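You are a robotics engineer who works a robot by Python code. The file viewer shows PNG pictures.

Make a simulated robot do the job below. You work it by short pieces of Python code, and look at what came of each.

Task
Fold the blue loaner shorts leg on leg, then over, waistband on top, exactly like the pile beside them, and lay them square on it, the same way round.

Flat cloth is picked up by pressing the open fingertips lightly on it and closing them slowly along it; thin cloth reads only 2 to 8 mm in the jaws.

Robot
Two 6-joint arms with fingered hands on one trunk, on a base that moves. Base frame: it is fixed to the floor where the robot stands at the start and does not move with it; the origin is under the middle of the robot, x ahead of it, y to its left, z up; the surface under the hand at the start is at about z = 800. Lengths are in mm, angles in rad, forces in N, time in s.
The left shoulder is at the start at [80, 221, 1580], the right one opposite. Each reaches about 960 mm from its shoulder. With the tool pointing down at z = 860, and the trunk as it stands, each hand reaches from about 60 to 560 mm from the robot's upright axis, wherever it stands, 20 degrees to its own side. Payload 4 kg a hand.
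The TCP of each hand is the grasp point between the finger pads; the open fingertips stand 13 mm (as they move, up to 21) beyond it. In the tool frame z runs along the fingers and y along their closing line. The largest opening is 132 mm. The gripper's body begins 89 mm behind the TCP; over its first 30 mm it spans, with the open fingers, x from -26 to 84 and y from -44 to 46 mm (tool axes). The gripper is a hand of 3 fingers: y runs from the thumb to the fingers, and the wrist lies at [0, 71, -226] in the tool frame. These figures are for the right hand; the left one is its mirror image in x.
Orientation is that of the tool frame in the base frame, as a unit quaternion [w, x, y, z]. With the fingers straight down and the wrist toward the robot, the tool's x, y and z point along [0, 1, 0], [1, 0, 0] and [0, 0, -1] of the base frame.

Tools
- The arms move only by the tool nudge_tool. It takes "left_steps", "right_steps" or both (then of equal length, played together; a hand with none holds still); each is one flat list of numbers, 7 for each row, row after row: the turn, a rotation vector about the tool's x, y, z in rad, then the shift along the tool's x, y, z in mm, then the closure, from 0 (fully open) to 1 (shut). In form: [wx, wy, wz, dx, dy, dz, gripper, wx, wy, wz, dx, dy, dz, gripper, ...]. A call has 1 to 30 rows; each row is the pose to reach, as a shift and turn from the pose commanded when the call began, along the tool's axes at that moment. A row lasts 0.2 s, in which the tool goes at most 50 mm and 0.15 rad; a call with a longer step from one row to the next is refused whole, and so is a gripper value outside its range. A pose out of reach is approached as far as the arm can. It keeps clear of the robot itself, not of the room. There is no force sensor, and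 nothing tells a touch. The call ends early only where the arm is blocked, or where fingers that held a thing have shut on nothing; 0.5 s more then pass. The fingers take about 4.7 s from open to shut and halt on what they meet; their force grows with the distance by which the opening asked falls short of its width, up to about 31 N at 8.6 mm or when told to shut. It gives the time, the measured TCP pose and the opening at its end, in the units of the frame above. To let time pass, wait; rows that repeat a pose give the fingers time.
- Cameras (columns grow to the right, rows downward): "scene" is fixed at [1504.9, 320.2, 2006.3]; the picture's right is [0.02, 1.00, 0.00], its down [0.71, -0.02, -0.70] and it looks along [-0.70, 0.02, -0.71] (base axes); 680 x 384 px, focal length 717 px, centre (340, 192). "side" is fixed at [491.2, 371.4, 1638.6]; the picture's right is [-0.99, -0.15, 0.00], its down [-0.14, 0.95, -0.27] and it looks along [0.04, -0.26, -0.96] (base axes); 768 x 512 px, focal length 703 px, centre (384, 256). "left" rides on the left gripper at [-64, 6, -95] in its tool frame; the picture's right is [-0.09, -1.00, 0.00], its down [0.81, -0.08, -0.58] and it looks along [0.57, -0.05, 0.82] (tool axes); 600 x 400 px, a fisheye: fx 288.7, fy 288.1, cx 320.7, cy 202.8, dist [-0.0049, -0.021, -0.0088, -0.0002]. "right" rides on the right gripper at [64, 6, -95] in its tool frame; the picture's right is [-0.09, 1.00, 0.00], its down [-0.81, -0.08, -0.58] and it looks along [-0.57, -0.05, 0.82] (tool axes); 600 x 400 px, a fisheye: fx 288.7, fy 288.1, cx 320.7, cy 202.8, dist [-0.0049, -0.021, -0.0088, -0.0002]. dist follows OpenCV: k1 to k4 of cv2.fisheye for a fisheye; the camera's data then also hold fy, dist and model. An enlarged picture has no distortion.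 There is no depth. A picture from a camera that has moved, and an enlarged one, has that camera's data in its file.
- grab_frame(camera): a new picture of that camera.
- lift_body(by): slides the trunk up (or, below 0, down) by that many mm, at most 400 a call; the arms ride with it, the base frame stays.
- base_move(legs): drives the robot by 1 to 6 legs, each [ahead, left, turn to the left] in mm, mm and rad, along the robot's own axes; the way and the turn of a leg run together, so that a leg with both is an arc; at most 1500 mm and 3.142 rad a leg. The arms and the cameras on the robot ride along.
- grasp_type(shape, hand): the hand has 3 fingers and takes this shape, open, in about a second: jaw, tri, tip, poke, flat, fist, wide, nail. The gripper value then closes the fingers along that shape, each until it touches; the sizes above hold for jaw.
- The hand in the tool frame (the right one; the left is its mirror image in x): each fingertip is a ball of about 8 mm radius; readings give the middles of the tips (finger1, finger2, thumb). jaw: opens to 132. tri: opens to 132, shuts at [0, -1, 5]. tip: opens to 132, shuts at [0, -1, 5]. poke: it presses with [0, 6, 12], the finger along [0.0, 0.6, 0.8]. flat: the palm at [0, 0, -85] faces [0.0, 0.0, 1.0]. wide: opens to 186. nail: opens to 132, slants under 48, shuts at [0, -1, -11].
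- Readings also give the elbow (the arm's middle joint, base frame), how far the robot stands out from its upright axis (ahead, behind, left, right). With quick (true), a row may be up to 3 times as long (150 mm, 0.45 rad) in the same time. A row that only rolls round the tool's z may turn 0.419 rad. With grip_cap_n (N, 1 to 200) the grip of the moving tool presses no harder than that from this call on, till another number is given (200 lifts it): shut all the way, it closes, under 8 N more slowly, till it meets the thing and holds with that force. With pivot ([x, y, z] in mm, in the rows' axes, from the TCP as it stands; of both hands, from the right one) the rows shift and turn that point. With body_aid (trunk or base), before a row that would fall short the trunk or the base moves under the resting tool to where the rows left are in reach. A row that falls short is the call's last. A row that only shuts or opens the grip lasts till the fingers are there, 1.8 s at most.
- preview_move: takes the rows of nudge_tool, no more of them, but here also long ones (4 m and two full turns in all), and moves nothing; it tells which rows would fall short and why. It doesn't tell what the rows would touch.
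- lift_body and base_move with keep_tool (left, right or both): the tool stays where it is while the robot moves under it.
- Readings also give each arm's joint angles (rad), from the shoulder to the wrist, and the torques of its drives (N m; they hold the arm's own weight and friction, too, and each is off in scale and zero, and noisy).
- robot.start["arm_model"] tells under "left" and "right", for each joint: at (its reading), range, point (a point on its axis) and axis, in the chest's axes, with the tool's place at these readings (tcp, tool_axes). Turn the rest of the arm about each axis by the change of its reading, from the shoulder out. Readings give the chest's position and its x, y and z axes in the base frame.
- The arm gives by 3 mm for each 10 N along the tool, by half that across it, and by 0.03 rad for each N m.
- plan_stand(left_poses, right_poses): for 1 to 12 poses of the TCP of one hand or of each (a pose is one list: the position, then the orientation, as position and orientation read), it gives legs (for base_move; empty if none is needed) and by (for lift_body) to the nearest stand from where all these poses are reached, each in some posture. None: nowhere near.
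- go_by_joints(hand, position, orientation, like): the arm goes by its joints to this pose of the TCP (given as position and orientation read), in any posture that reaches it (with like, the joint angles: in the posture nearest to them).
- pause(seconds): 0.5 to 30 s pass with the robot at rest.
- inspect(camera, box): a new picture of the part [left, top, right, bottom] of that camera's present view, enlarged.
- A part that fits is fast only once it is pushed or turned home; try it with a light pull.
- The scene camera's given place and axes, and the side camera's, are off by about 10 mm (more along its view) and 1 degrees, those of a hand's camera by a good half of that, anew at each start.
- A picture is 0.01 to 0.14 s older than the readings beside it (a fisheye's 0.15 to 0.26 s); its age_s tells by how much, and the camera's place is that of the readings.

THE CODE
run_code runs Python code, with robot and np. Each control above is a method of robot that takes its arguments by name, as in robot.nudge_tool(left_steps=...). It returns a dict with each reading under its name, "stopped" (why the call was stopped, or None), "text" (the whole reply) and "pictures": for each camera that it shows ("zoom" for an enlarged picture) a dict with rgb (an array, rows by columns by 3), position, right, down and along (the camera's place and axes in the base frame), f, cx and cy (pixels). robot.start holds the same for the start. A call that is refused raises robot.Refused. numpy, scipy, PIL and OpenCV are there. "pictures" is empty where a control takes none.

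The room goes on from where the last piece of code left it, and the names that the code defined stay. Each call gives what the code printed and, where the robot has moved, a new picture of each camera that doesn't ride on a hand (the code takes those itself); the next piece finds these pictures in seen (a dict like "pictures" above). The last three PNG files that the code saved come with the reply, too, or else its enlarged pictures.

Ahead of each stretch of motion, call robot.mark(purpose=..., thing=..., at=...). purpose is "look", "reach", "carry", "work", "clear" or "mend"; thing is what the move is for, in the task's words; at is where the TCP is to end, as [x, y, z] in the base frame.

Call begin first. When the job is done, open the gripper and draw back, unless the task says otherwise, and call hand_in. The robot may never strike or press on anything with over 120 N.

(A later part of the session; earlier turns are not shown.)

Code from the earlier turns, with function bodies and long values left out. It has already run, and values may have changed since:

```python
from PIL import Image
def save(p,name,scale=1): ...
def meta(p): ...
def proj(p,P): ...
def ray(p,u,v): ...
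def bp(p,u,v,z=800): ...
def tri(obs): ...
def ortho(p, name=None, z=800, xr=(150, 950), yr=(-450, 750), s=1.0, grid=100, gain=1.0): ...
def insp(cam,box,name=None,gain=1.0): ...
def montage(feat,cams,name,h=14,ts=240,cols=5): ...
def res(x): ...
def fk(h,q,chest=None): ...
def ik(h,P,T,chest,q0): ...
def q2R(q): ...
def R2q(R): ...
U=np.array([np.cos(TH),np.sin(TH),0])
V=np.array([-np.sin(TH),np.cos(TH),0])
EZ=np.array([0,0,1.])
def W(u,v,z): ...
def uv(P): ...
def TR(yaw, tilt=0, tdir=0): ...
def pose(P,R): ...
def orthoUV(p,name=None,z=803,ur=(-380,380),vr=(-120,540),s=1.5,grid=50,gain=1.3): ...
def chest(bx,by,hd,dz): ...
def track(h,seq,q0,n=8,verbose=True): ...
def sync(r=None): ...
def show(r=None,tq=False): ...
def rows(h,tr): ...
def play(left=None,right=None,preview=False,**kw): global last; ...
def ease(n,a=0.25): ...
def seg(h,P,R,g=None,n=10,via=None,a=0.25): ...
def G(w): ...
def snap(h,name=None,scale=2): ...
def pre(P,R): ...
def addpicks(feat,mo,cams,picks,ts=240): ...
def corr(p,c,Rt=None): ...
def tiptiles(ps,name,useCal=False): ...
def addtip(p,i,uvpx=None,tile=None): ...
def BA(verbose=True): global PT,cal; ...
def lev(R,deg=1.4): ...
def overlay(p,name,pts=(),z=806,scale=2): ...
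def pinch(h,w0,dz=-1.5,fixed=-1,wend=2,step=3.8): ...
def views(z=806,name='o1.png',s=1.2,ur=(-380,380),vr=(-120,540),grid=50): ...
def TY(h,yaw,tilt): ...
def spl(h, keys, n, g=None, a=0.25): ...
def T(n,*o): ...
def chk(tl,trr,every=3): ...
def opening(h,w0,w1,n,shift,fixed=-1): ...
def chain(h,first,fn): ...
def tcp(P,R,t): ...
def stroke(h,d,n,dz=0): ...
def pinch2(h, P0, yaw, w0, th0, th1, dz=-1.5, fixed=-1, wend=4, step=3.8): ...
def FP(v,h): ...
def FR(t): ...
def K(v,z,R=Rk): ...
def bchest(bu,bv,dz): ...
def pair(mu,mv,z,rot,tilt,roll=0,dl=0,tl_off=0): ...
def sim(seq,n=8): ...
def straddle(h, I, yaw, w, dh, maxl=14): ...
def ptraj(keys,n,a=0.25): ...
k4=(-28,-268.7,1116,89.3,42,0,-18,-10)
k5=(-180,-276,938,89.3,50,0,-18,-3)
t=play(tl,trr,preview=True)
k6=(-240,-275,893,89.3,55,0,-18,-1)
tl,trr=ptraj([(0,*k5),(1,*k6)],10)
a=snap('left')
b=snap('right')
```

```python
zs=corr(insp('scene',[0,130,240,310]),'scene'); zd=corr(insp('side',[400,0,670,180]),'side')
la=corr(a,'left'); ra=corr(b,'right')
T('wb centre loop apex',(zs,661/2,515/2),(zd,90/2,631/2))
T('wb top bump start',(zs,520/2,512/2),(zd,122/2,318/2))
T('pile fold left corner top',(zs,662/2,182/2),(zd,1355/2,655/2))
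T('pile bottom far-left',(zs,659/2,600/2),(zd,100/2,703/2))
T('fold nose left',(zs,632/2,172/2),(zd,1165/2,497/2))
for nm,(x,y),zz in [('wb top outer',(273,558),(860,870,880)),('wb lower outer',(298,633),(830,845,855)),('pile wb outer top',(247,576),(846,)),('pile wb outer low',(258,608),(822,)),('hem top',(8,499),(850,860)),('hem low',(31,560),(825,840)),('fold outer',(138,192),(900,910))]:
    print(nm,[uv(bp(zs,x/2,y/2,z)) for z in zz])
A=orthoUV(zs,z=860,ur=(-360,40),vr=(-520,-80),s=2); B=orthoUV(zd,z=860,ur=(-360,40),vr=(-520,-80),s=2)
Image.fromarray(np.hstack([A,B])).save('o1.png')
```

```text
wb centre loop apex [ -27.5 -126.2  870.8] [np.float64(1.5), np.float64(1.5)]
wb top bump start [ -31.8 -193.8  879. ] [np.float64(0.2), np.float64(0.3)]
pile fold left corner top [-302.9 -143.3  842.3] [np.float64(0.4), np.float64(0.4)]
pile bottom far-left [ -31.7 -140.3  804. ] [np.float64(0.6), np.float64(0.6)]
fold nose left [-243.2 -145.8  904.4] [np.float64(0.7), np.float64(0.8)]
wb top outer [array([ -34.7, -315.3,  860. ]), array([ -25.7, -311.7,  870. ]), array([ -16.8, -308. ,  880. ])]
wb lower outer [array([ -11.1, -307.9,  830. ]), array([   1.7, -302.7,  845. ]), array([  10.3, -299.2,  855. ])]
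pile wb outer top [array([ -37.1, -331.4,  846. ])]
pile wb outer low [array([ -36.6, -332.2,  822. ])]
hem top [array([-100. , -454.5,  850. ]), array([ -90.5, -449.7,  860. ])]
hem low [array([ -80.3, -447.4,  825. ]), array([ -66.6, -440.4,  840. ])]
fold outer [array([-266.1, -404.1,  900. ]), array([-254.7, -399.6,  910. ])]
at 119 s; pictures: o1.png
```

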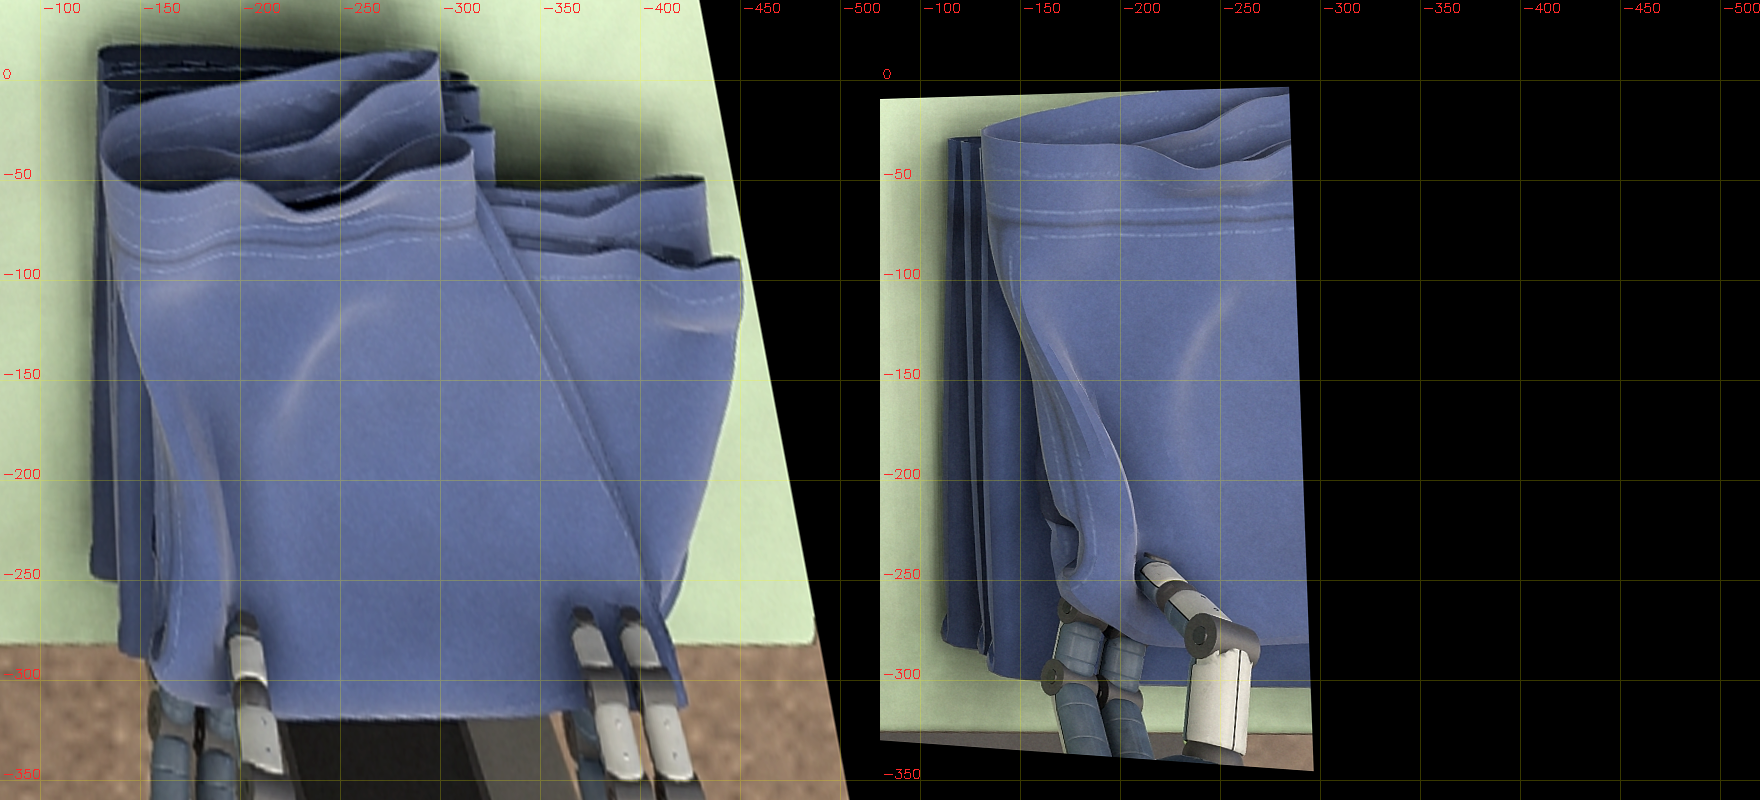

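```python
k7=(-272,-277,877,87.5,56,0,-18,0)
tl,trr=ptraj([(0,*k6),(1,*k7)],7)
chk(tl,trr); print(play(tl,trr,preview=True))
robot.mark(purpose='carry',thing='folded blue shorts onto the pile',at=list(map(float,trr[-1][0])))
r=play(tl,trr); show(False)
zs=corr(insp('scene',[0,130,240,310],'a_scene.png',1.3),'scene'); zd=corr(insp('side',[400,0,670,180]),'side')
a=snap('left'); b=snap('right')
Image.fromarray(np.hstack([a['rgb'],b['rgb']])).resize((1800,600),Image.LANCZOS).save('hands.png')
A=orthoUV(zs,z=860,ur=(-360,40),vr=(-520,-80),s=2); B=orthoUV(zd,z=860,ur=(-360,40),vr=(-520,-80),s=2)
Image.fromarray(np.hstack([A,B])).save('o1.png')
```

```text
left err 0.0 min [ 0.3  -0.31  1.21  2.25 -1.03  0.67] max [ 0.38 -0.3   1.29  2.27 -0.88  0.7 ] step 0.03 elbow [-708.6 -199.9 1185.3] zmin 1185 wrist [-480.3 -108.8  944.4]
right err 0.0 min [-0.87 -0.08  1.42 -0.24 -1.21  0.86] max [-0.79 -0.04  1.43 -0.2  -1.18  0.99] step 0.03 elbow [-631.4 -607.9 1177.4] zmin 1177 wrist [-423.2 -359.5 1061.8]
every row is in reach
left fingertips at the last pose, as now bent (base frame): [[281.0, -101.0, 868.0], [275.0, -124.0, 867.0], [286.0, -115.0, 885.0]]
right fingertips at the last pose, as now bent (base frame): [[303.0, -279.0, 884.0], [305.0, -303.0, 885.0], [289.0, -292.0, 871.0]]
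t 121.0 stopped None base [-136.8, -365.6, 0.128] chest z 1554.1
  l uv [-268.2 -190.9  877.8] err [ 0.3 -2.8  0.8] rot [0.002 0.003 0.004] w 13.9 q [ 0.36 -0.32  1.24  2.26 -1.01  0.65]
    tips [[-12.4, 8.9, 1.7], [11.6, 10.4, 3.0], [0.5, -8.9, 0.8]] tip z [869.5, 867.5, 884.7] 
  r uv [-275.5 -368.2  877.9] err [ 0.6 -2.2  0.9] rot [0.007 0.003 0.001] w 15.2 q [-0.87 -0.1   1.44 -0.23 -1.18  0.99]
    tips [[12.0, 11.0, 4.3], [-11.6, 12.0, 3.9], [0.5, -8.7, -1.6]] tip z [884.7, 885.6, 871.6]
at 121 s; pictures: scene, side, a_scene.png, hands.png, o1.png
```

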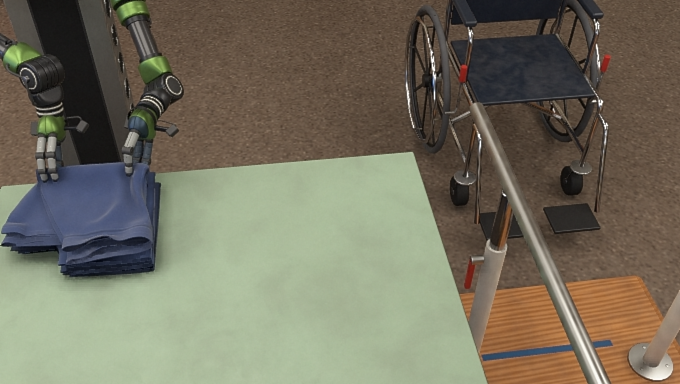

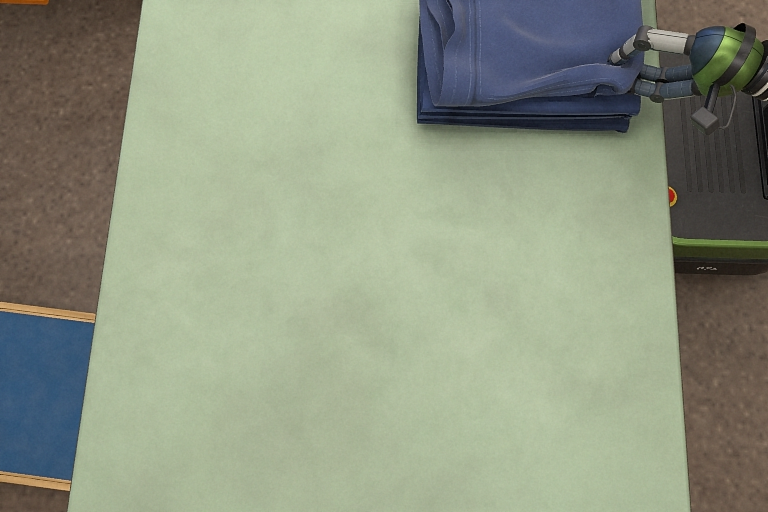

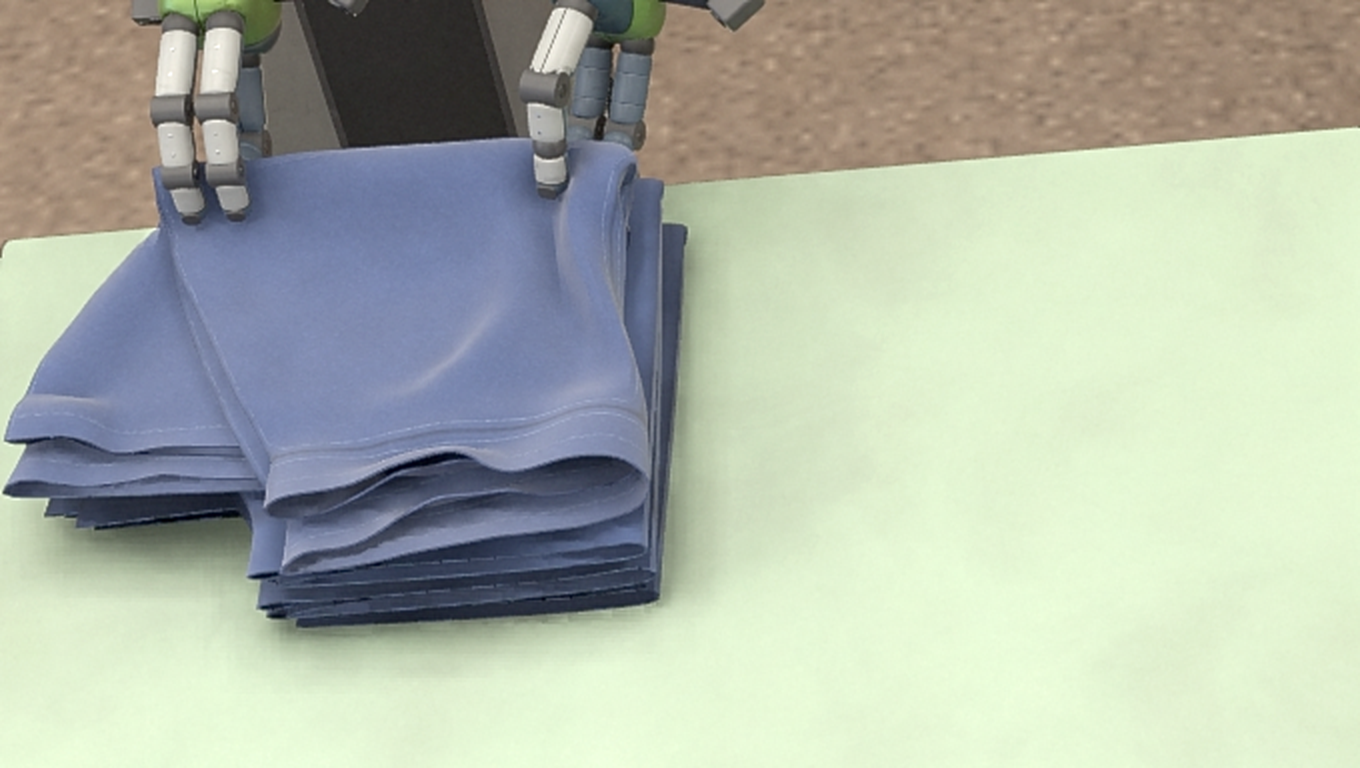

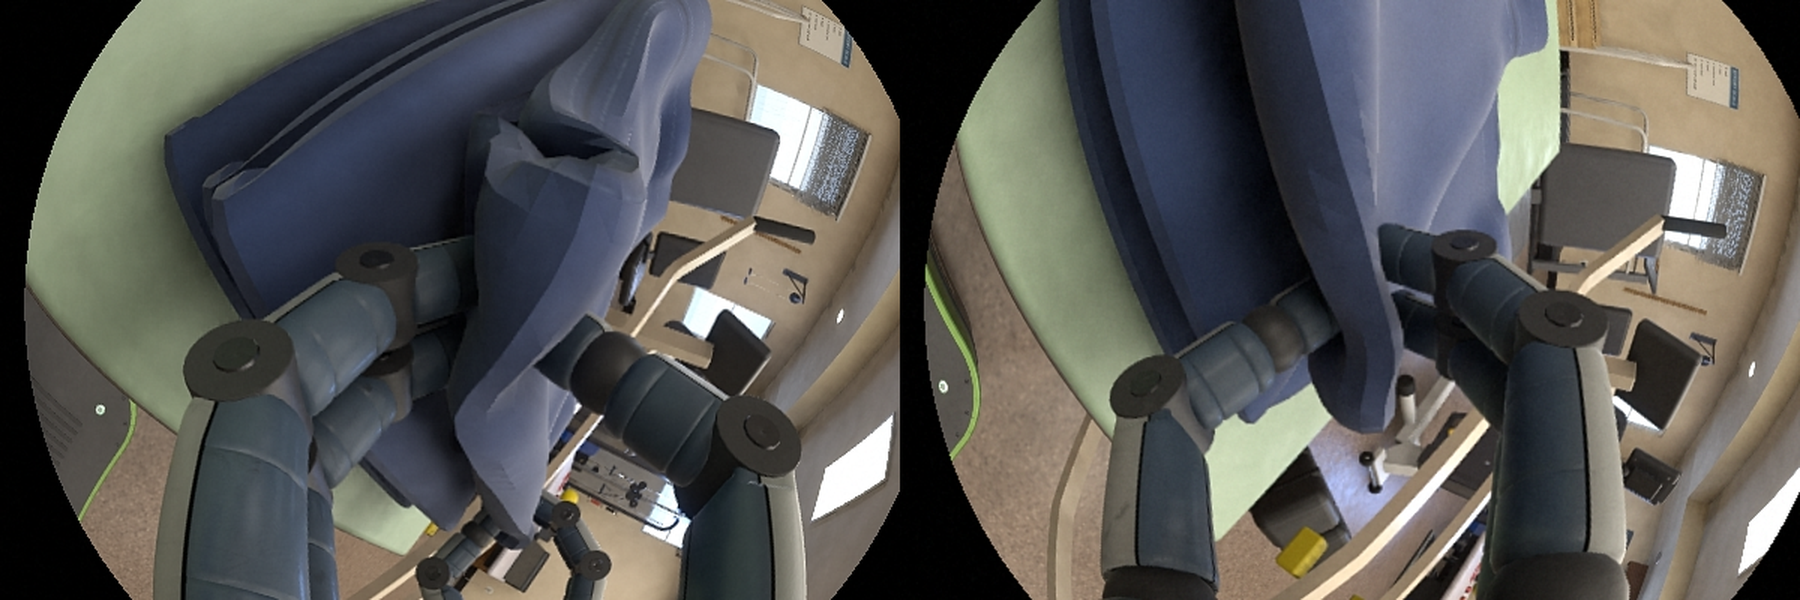

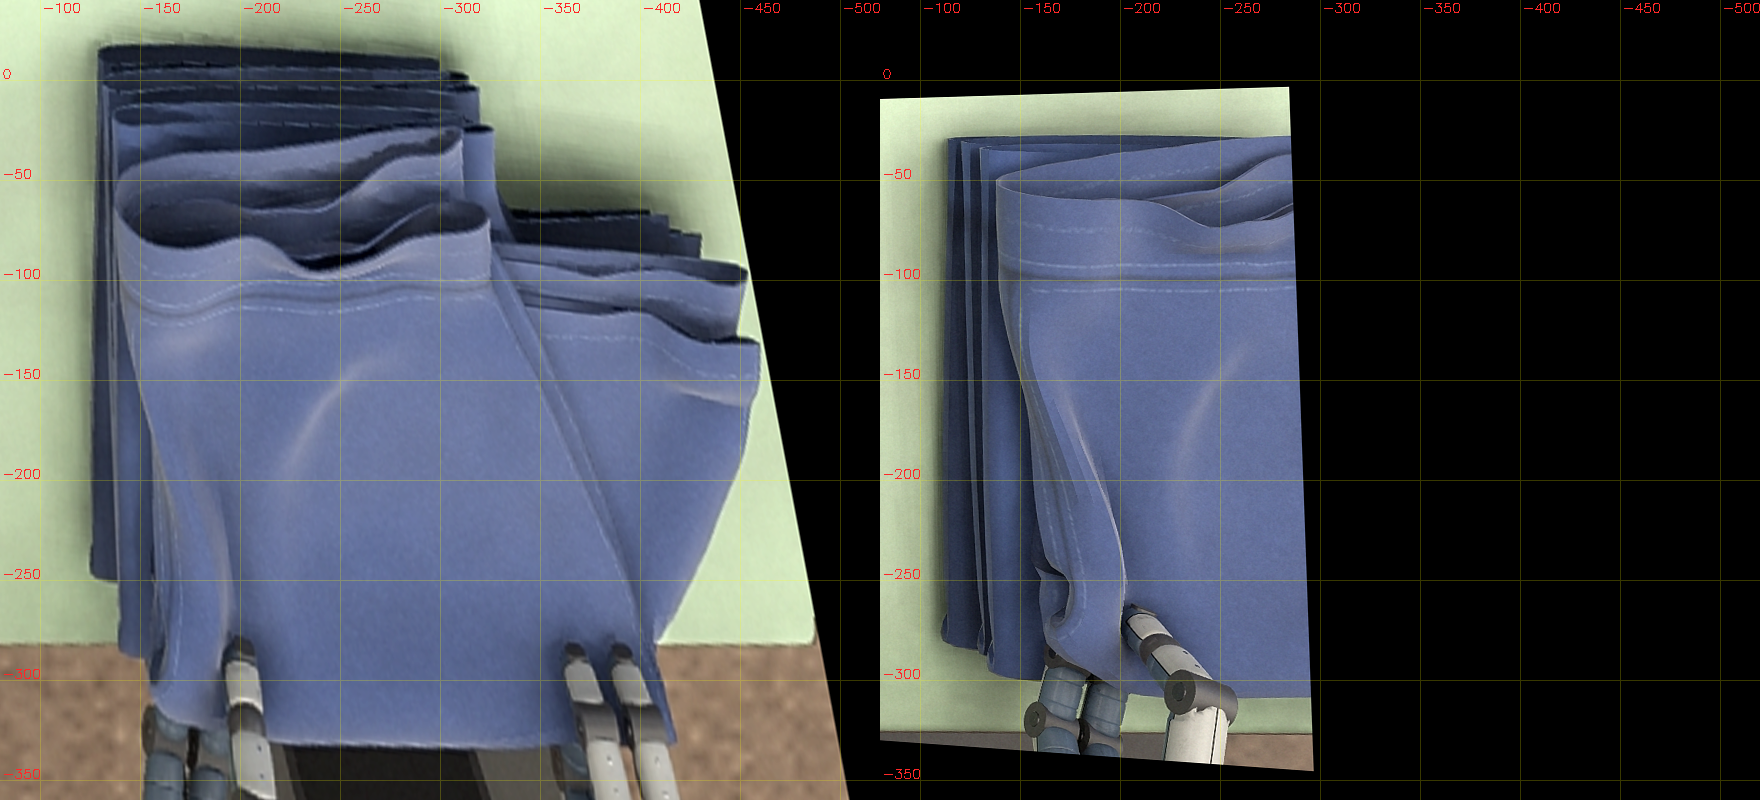

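```python
def release(h,w0,fixed,w1=56,w2=70):
    o=opening(h,w0,w1,8,-2*EZ,fixed)
    P,R,_=o[-1]
    t=chain(h,o,lambda: spl(h,[(0.55,P-58*U,R),(1,P-92*U+32*EZ,R)],13))
    return t
tl=release('left',14,+1); trr=release('right',15,-1)
chk(tl,trr); print(play(tl,trr,preview=True))
print(uv(tl[7][0]),uv(tl[-1][0]),uv(trr[7][0]),uv(trr[-1][0]))
```

```text
left err 0.0 min [ 0.33 -0.56  1.22  1.99 -1.19  0.67] max [ 0.65 -0.31  1.53  2.26 -0.97  0.86] step 0.05 elbow [-768.3 -272.5 1215.6] zmin 1185 wrist [-561.3 -112.9  991.8]
right err 0.0 min [-1.09 -0.24  1.42 -0.26 -1.36  0.95] max [-0.84 -0.08  1.71 -0.23 -1.18  1.17] step 0.04 elbow [-659.6 -658.2 1180.9] zmin 1177 wrist [-503.8 -360.  1108.8]
left hand would fall short: row 15, 16, 17, 18, 19, 20, 21 (row 15: the arm would meet the robot's body; short by 3.0 mm and 0.0 rad; no clear posture reaches the last pose from here; it does with the base 100.0 mm ahead and 0.0 to the left; it does with the tool turned by [-0.14, -0.157, -0.157] rad about the base axes; with body_aid the robot looks for a place from which the rows are in reach)
left fingertips at the last pose, as now bent (base frame): [[200.0, -115.0, 916.0], [195.0, -138.0, 915.0], [206.0, -129.0, 932.0]]
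right fingertips at the last pose, as now bent (base frame): [[223.0, -289.0, 931.0], [225.0, -313.0, 931.0], [209.0, -302.0, 918.0]]
[-257.1 -192.2  892.4] [-349.1 -192.2  924.4] [-264.4 -366.4  892. ] [-356.4 -366.4  924. ]
at 121 s; pictures: scene, side
```

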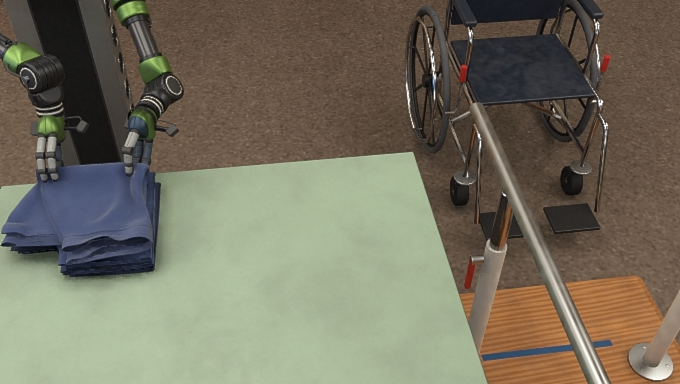

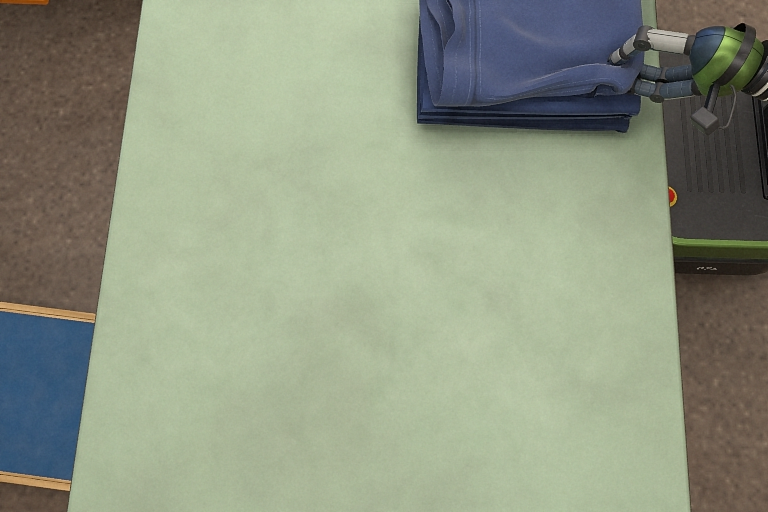

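```python
def release2(h,w0,fixed,d1,d2,R1=None,R2=None,w1=56):
    o=opening(h,w0,w1,8,-2*EZ,fixed)
    P,R,_=o[-1]
    return chain(h,o,lambda: spl(h,[(0.55,P+d1,R if R1 is None else R1),(1,P+d2,R if R2 is None else R2)],13))
trr=release2('right',15,-1,-58*U,-92*U+32*EZ)
for d1,d2,y1,y2 in [(-56*U+15*V,-85*U+60*V+30*EZ,-22,-30),(-56*U+22*V,-85*U+70*V+30*EZ,-18,-18),(-56*U+8*V,-88*U+30*V+30*EZ,-26,-34)]:
    R1=TR(90+87.5+y1,55,-90+87.5+y1); R2=TR(90+87.5+y2,52,-90+87.5+y2)
    tl=release2('left',14,+1,d1,d2,R1,R2)
    chk(tl,None); print(play(tl,trr,preview=True).split('\n')[0])
```

```text
left err 0.0 min [ 0.33 -0.39  1.22  1.61 -1.56  0.67] max [ 0.97 -0.31  1.48  2.26 -0.97  1.11] step 0.09 elbow [-692.9 -252.5 1190.6] zmin 1185 wrist [-528.7  -13.3 1005.5]
every row is in reach
left err 0.0 min [ 0.33 -0.45  1.22  1.72 -1.37  0.67] max [ 0.96 -0.31  1.53  2.26 -0.97  1.06] step 0.09 elbow [-710.9 -277.8 1200.4] zmin 1185 wrist [-549.4  -44.7 1005.5]
left hand would fall short: row 17, 18, 19, 20, 21 (row 17: the arm would meet the robot's body; short by 3.0 mm and 0.0 rad; the last pose is in reach with the trunk moved by -800.0 mm; with body_aid the robot looks for a place from which the rows are in reach)
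left err 0.0 min [ 0.33 -0.39  1.22  1.62 -1.55  0.67] max [ 0.89 -0.31  1.49  2.26 -0.97  1.1 ] step 0.07 elbow [-704.8 -254.6 1193. ] zmin 1185 wrist [-523.   -30.6 1005.5]
every row is in reach
at 121 s; pictures: scene, side
```

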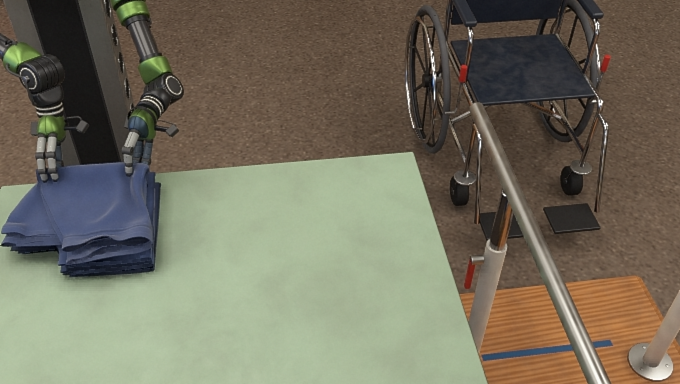

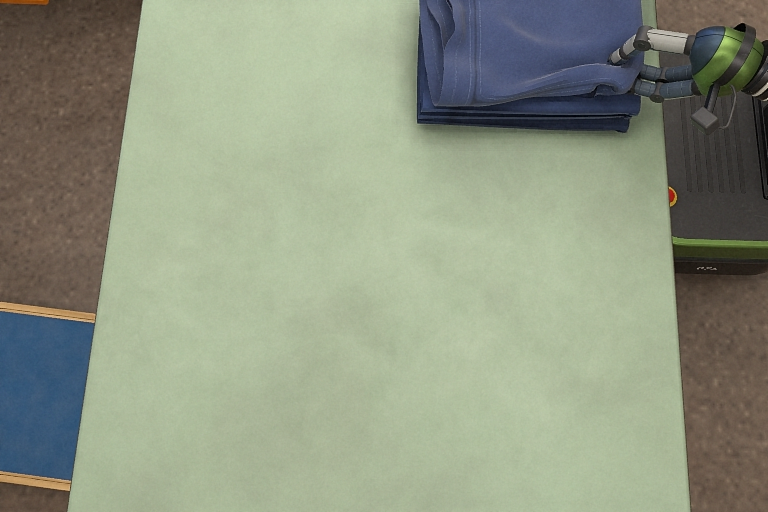

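```python
d1,d2,y1,y2=(-56*U+15*V,-85*U+55*V+30*EZ,-22,-29)
R1=TR(90+87.5+y1,55,-90+87.5+y1); R2=TR(90+87.5+y2,52,-90+87.5+y2)
tl=release2('left',14,+1,d1,d2,R1,R2)
pv=play(tl,trr,preview=True).split('\n')[0]; print(pv)
if 'every row' in pv:
    robot.mark(purpose='clear',thing='folded blue shorts on the pile',at=list(map(float,trr[-1][0])))
    r=play(tl,trr); show(False)
    zs=corr(insp('scene',[0,130,240,310],'a_scene.png',1.3),'scene'); zd=corr(insp('side',[400,0,670,180]),'side')
    a=snap('left'); b=snap('right')
    Image.fromarray(np.hstack([a['rgb'],b['rgb']])).resize((1800,600),Image.LANCZOS).save('hands.png')
    A=orthoUV(zs,z=860,ur=(-360,40),vr=(-520,-80),s=2); B=orthoUV(zd,z=860,ur=(-360,40),vr=(-520,-80),s=2)
    Image.fromarray(np.hstack([A,B])).save('o1.png')
```

```text
every row is in reach
t 126.5 stopped None base [-136.8, -365.6, 0.128] chest z 1554.0
  l uv [-341.8 -139.2  922.8] err [ 0.6 -2.   0.4] rot [ 0.007  0.003 -0.002] w 55.8 q [ 0.95 -0.4   1.51  1.62 -1.53  1.1 ]
    tips [[-12.0, 36.4, 5.0], [11.8, 36.4, 5.4], [0.1, -37.4, 4.2]] tip z [891.2, 890.8, 949.5] 
  r uv [-356.3 -368.7  924.3] err [ 0.4 -2.3  0.3] rot [0.006 0.004 0.   ] w 56.1 q [-1.09 -0.25  1.72 -0.25 -1.35  1.18]
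    tips [[12.5, 35.5, 4.9], [-12.2, 35.1, 4.8], [0.7, -38.8, 4.6]] tip z [951.0, 950.5, 889.6]
at 127 s; pictures: scene, side, a_scene.png, hands.png, o1.png
```

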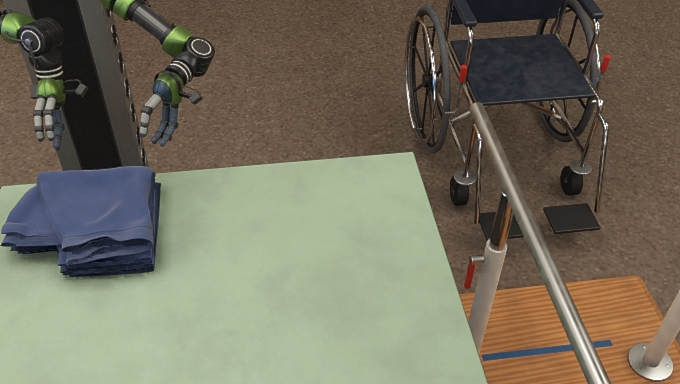

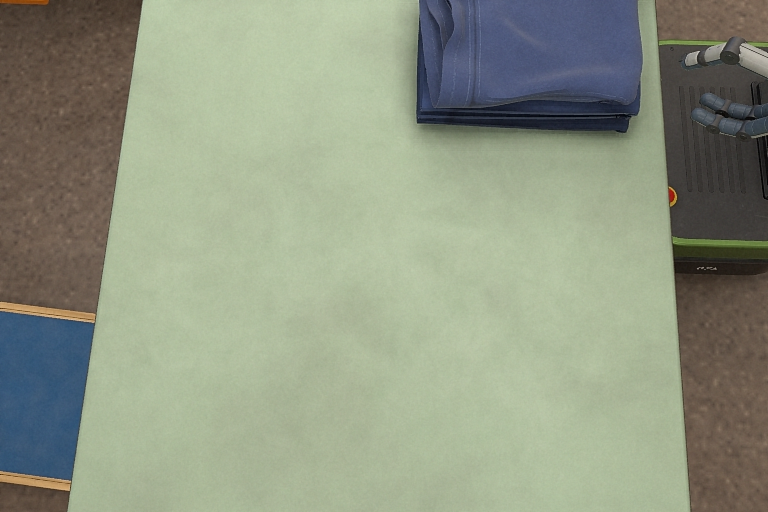

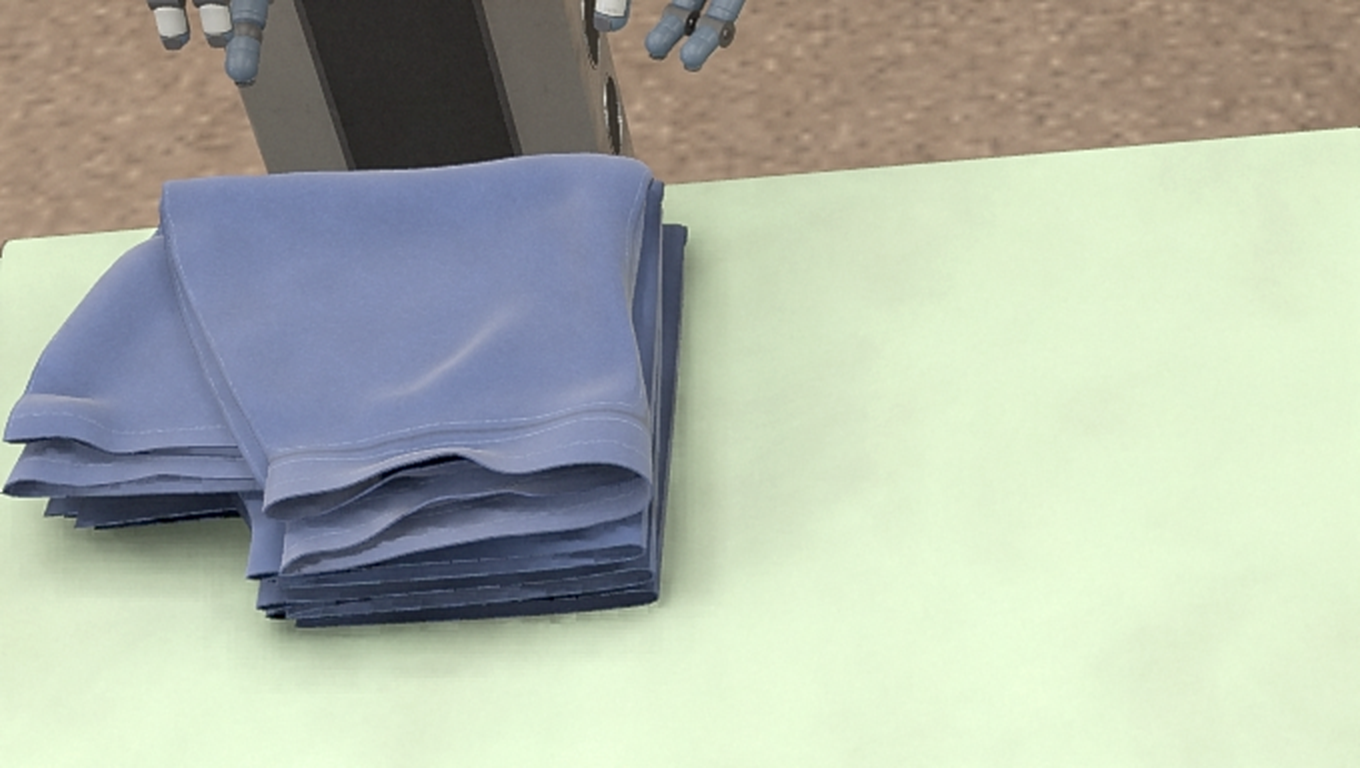

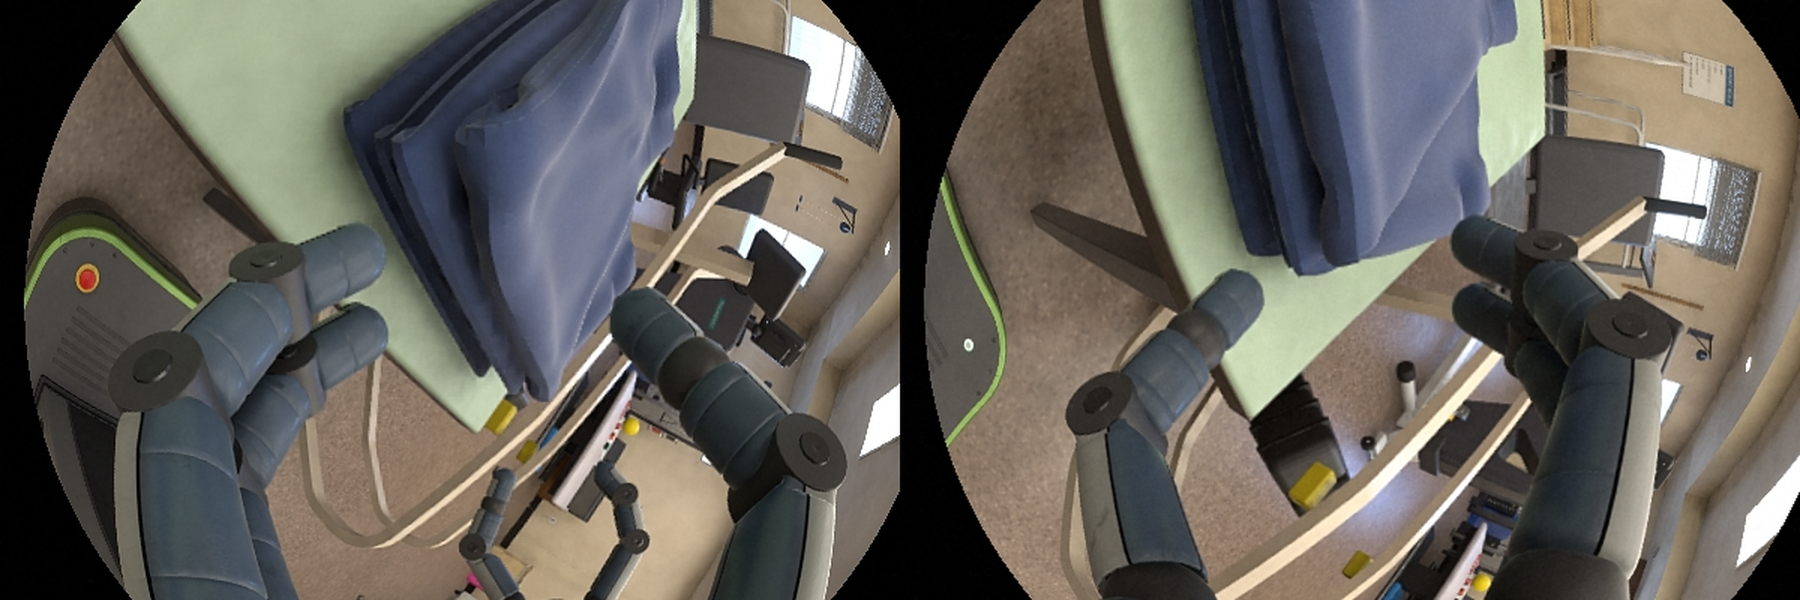

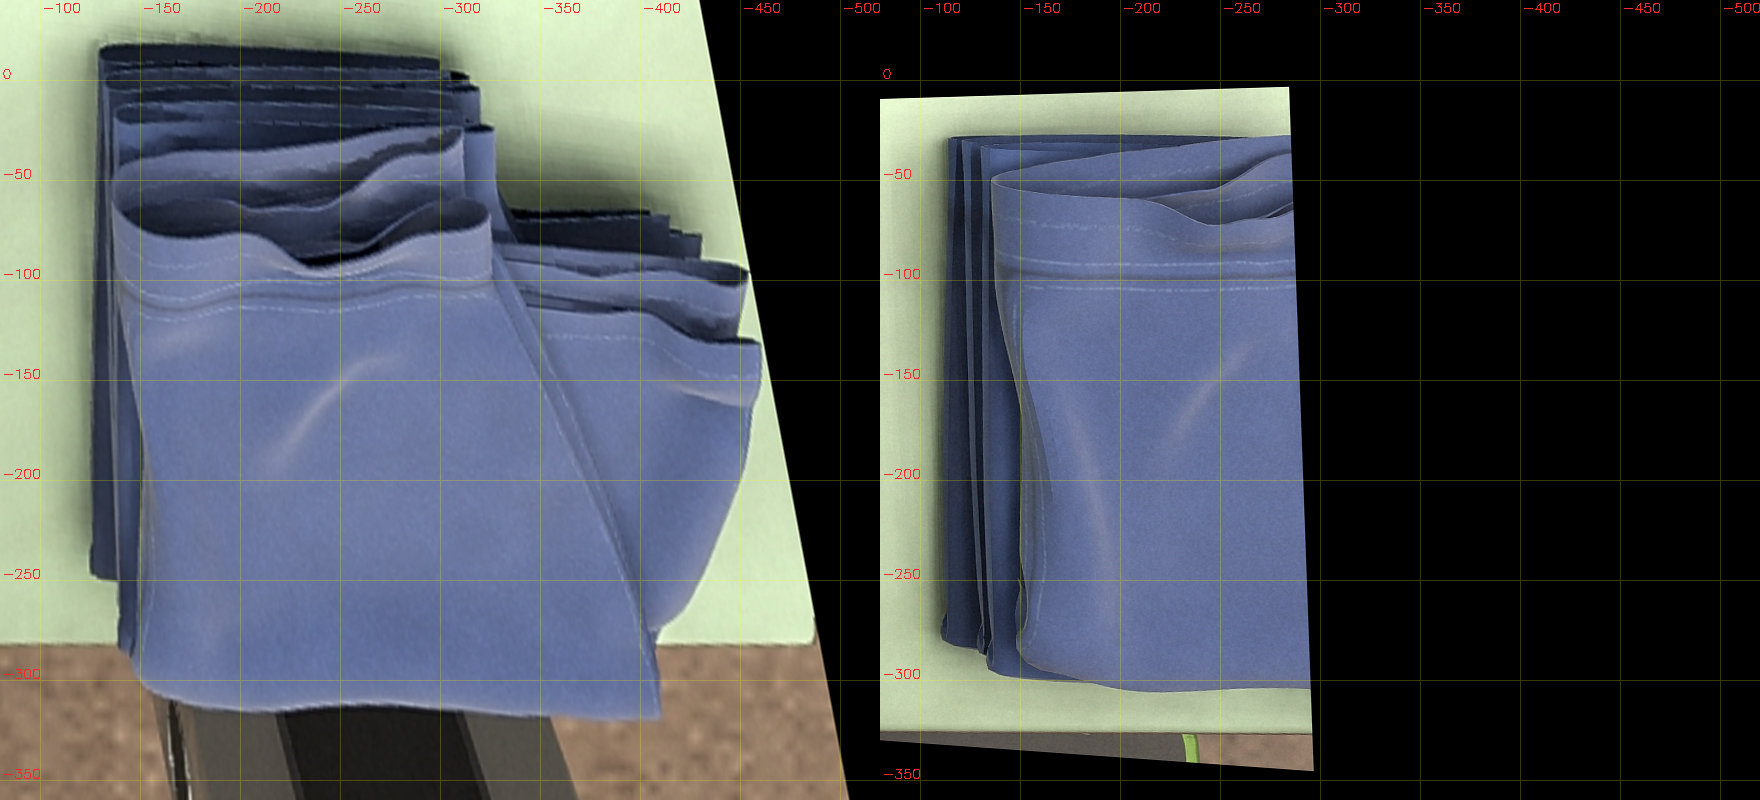

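```python
zs=corr(insp('scene',[0,160,170,290],'a_scene.png',1.4),'scene'); zd=corr(insp('side',[400,0,670,180],'a_side.png',1.4),'side')
zl=insp('left',[200,0,480,280]); zr=insp('right',[170,0,450,200])
def br(z): return np.clip(255*(z['rgb']/255.*1.4)**0.8,0,255).astype(np.uint8)
print(zl['rgb'].shape,zr['rgb'].shape)
Image.fromarray(np.hstack([np.rot90(br(zl),1),np.rot90(br(zr),1)]) if zl['rgb'].shape==zr['rgb'].shape else br(zl)).resize((1200,1350),Image.LANCZOS).save('hands.png')
```

```text
(600, 600, 3) (600, 600, 3)
at 127 s; pictures: a_scene.png, a_side.png, hands.png
```

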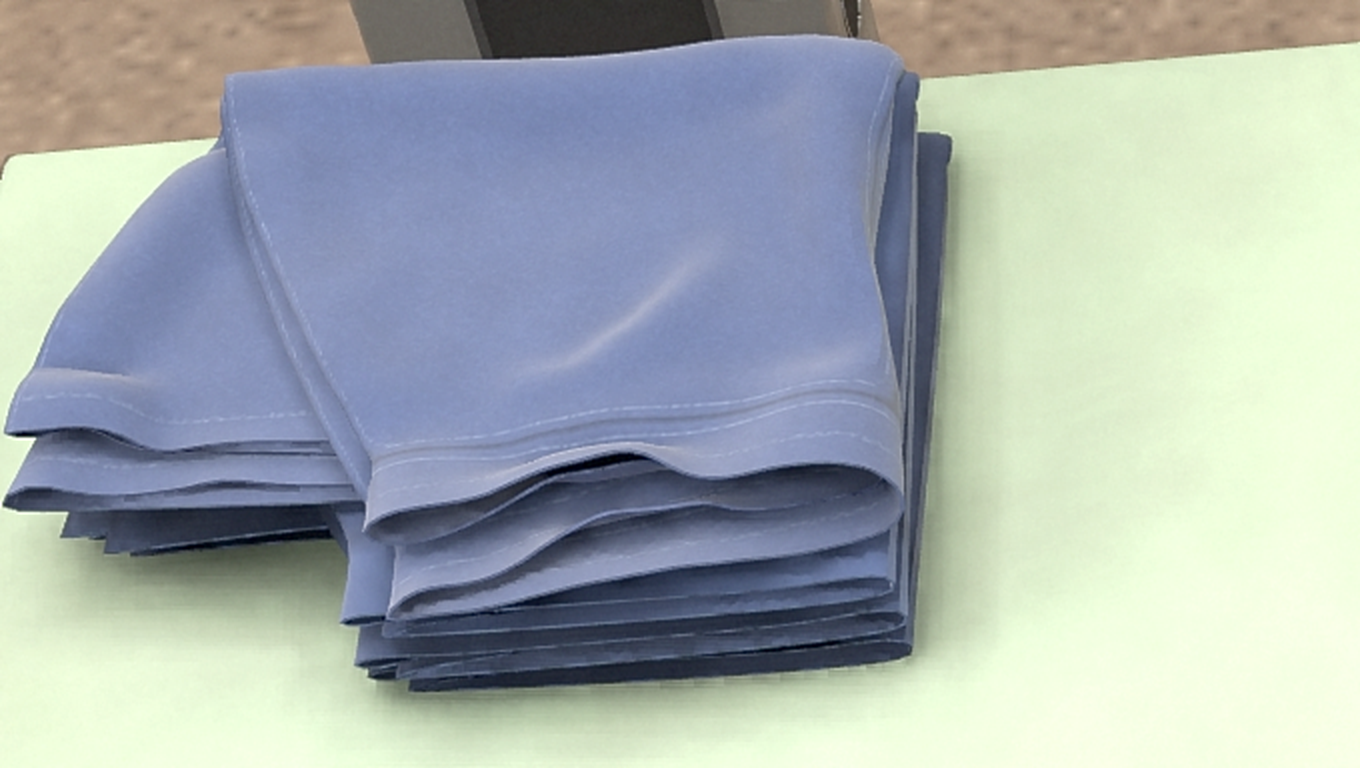

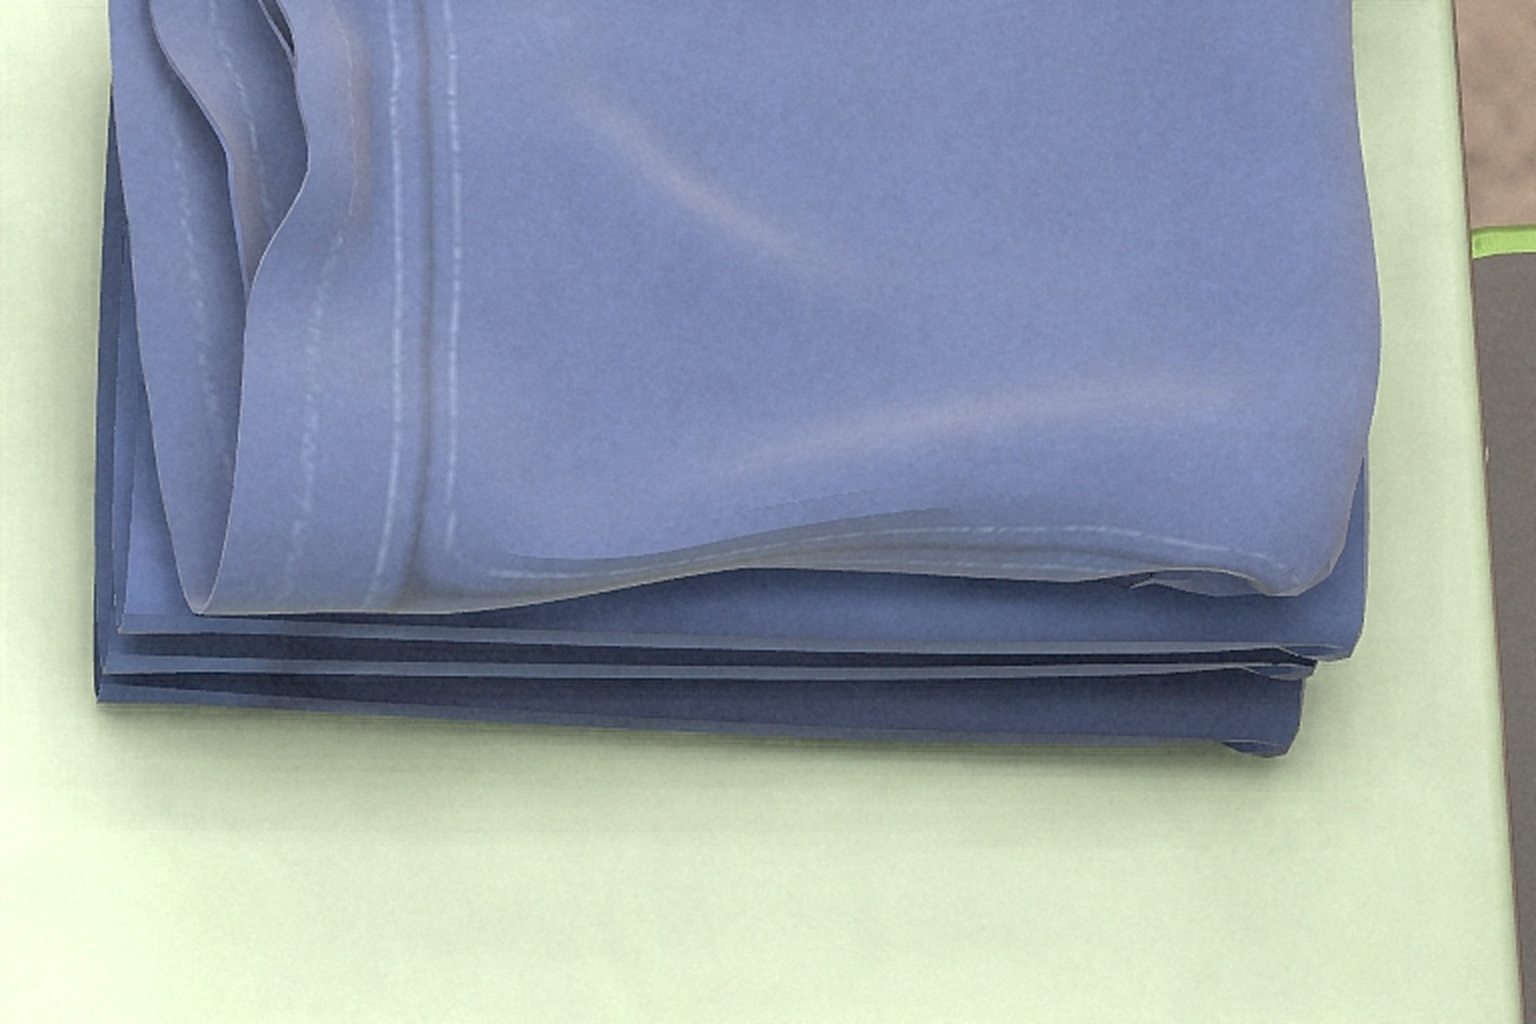

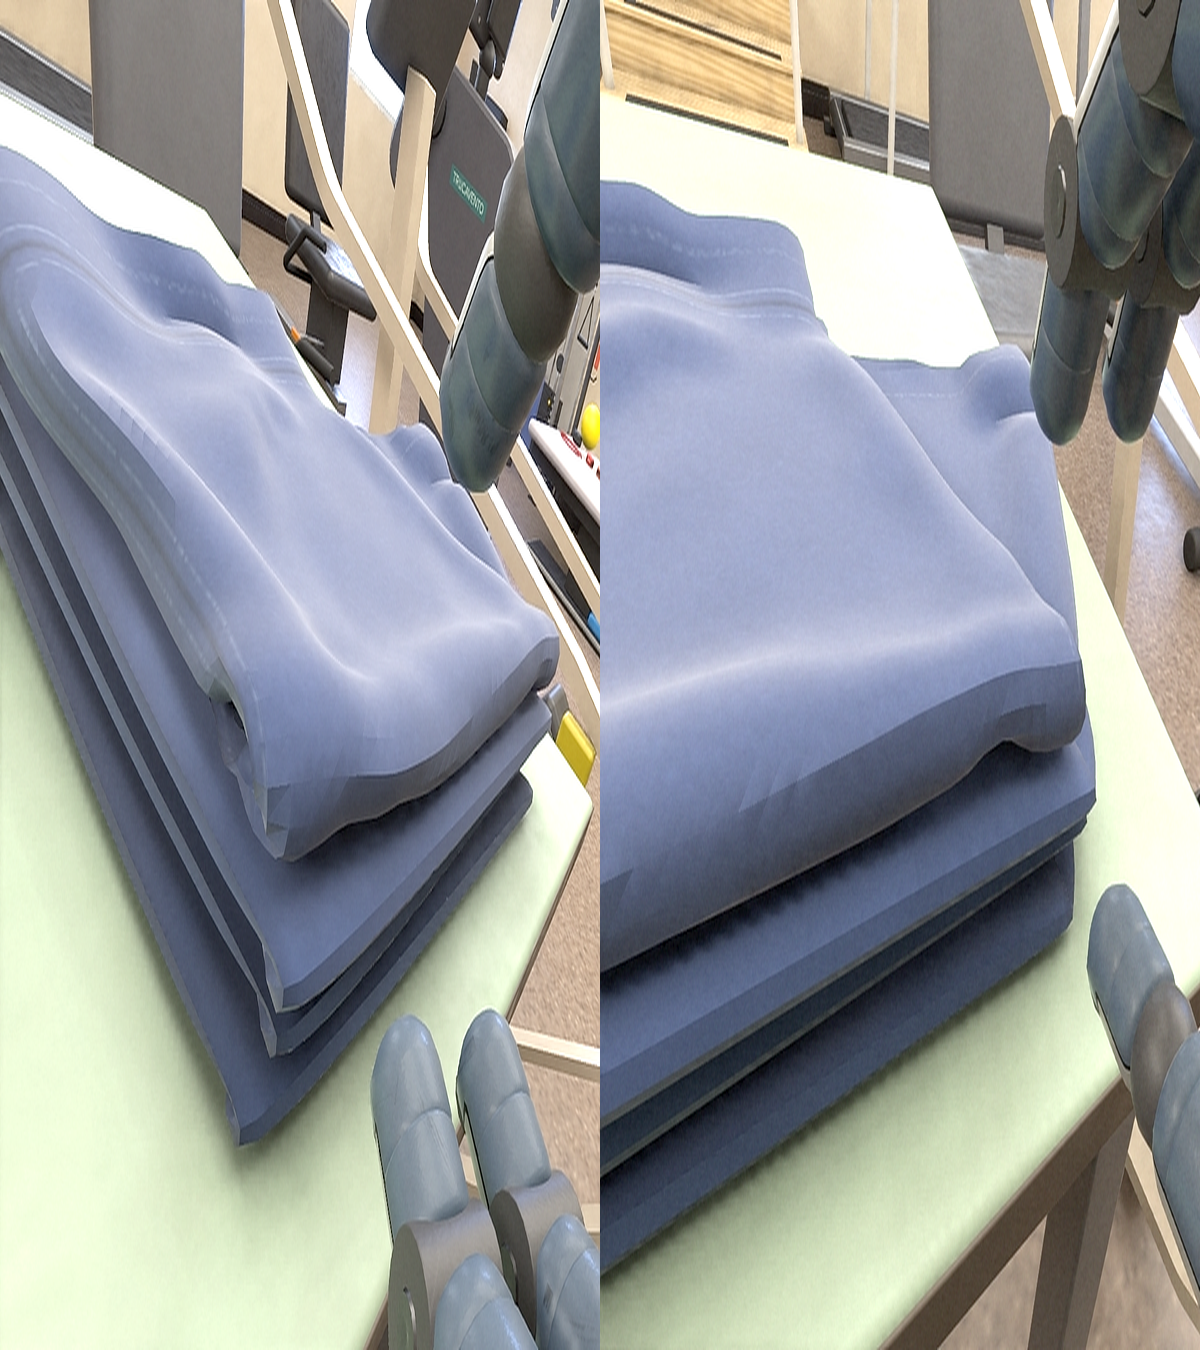

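```python
cl=corr(zl,'left'); cr=corr(zr,'right')
L=lambda x,y:(cl,599-y/2.25,x); Rr=lambda x,y:(cr,599-y/2.25,x-600); S=lambda x,y:(zs,x/2,y/2); D=lambda x,y:(zd,x/2,y/2)
T('wb centre apex',S(904,500),D(200,613))
T('wb top valley',S(715,478),D(247,300))
T('wb top hump',S(635,446),D(308,160))
T('wb loop top',S(830,464),D(232,520))
T('wb top outer corner',S(364,528),Rr(800,240))
T('hem top corner',S(5,432),Rr(1025,355))
T('fold outer top',S(227,75),Rr(1078,655),L(558,640))
T('fold centre corner',S(903,62),D(1325,580),L(272,800))
T('pile fold centre corner',S(918,76),D(1355,655),L(283,1005))
T('pile wb centre corner',S(893,583),D(120,630))
for nm,p,zz in [('wb lower outer',(388,617),(850,856)),('pile wb outer top',(341,623),(846,)),('pile wb outer 2',(384,636),(840,)),('hem low',(4,506),(840,848)),('pile hem',(62,537),(835,840))]:
    print(nm,[uv(bp(zs,p[0]/2,p[1]/2,z)) for z in zz])
```

```text
wb centre apex [ -50.5 -132.9  865.5] [np.float64(0.6), np.float64(0.6)]
wb top valley [ -58.  -198.1  879.2] [np.float64(0.7), np.float64(0.7)]
wb top hump [ -69.6 -225.6  888.1] [np.float64(1.5), np.float64(1.5)]
wb loop top [ -57.6 -153.4  876.9] [np.float64(4.9), np.float64(4.9)]
wb top outer corner [ -55.8 -318.9  872.5] [np.float64(0.7), np.float64(0.7)]
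hem top corner [-123.8 -455.6  868. ] [np.float64(0.1), np.float64(0.2)]
fold outer top [-300.2 -402.1  874.9] [np.float64(0.8), np.float64(2.0), np.float64(2.0)]
fold centre corner [-283.8 -143.8  869.7] [np.float64(1.9), np.float64(3.4), np.float64(1.8)]
pile fold centre corner [-301.2 -141.7  843.2] [np.float64(0.7), np.float64(1.3), np.float64(2.0)]
pile wb centre corner [ -34.5 -140.8  840. ] [np.float64(0.2), np.float64(0.2)]
wb lower outer [array([ -32.9, -314.1,  850. ]), array([ -27.6, -312. ,  856. ])]
pile wb outer top [array([ -35.8, -331.6,  846. ])]
pile wb outer 2 [array([ -33., -318.,  840.])]
hem low [array([-113.5, -462.5,  840. ]), array([-105.9, -458.7,  848. ])]
pile hem [array([-100.1, -441.3,  835. ]), array([ -95.4, -439. ,  840. ])]
at 127 s; pictures: none, as the robot has not moved
```

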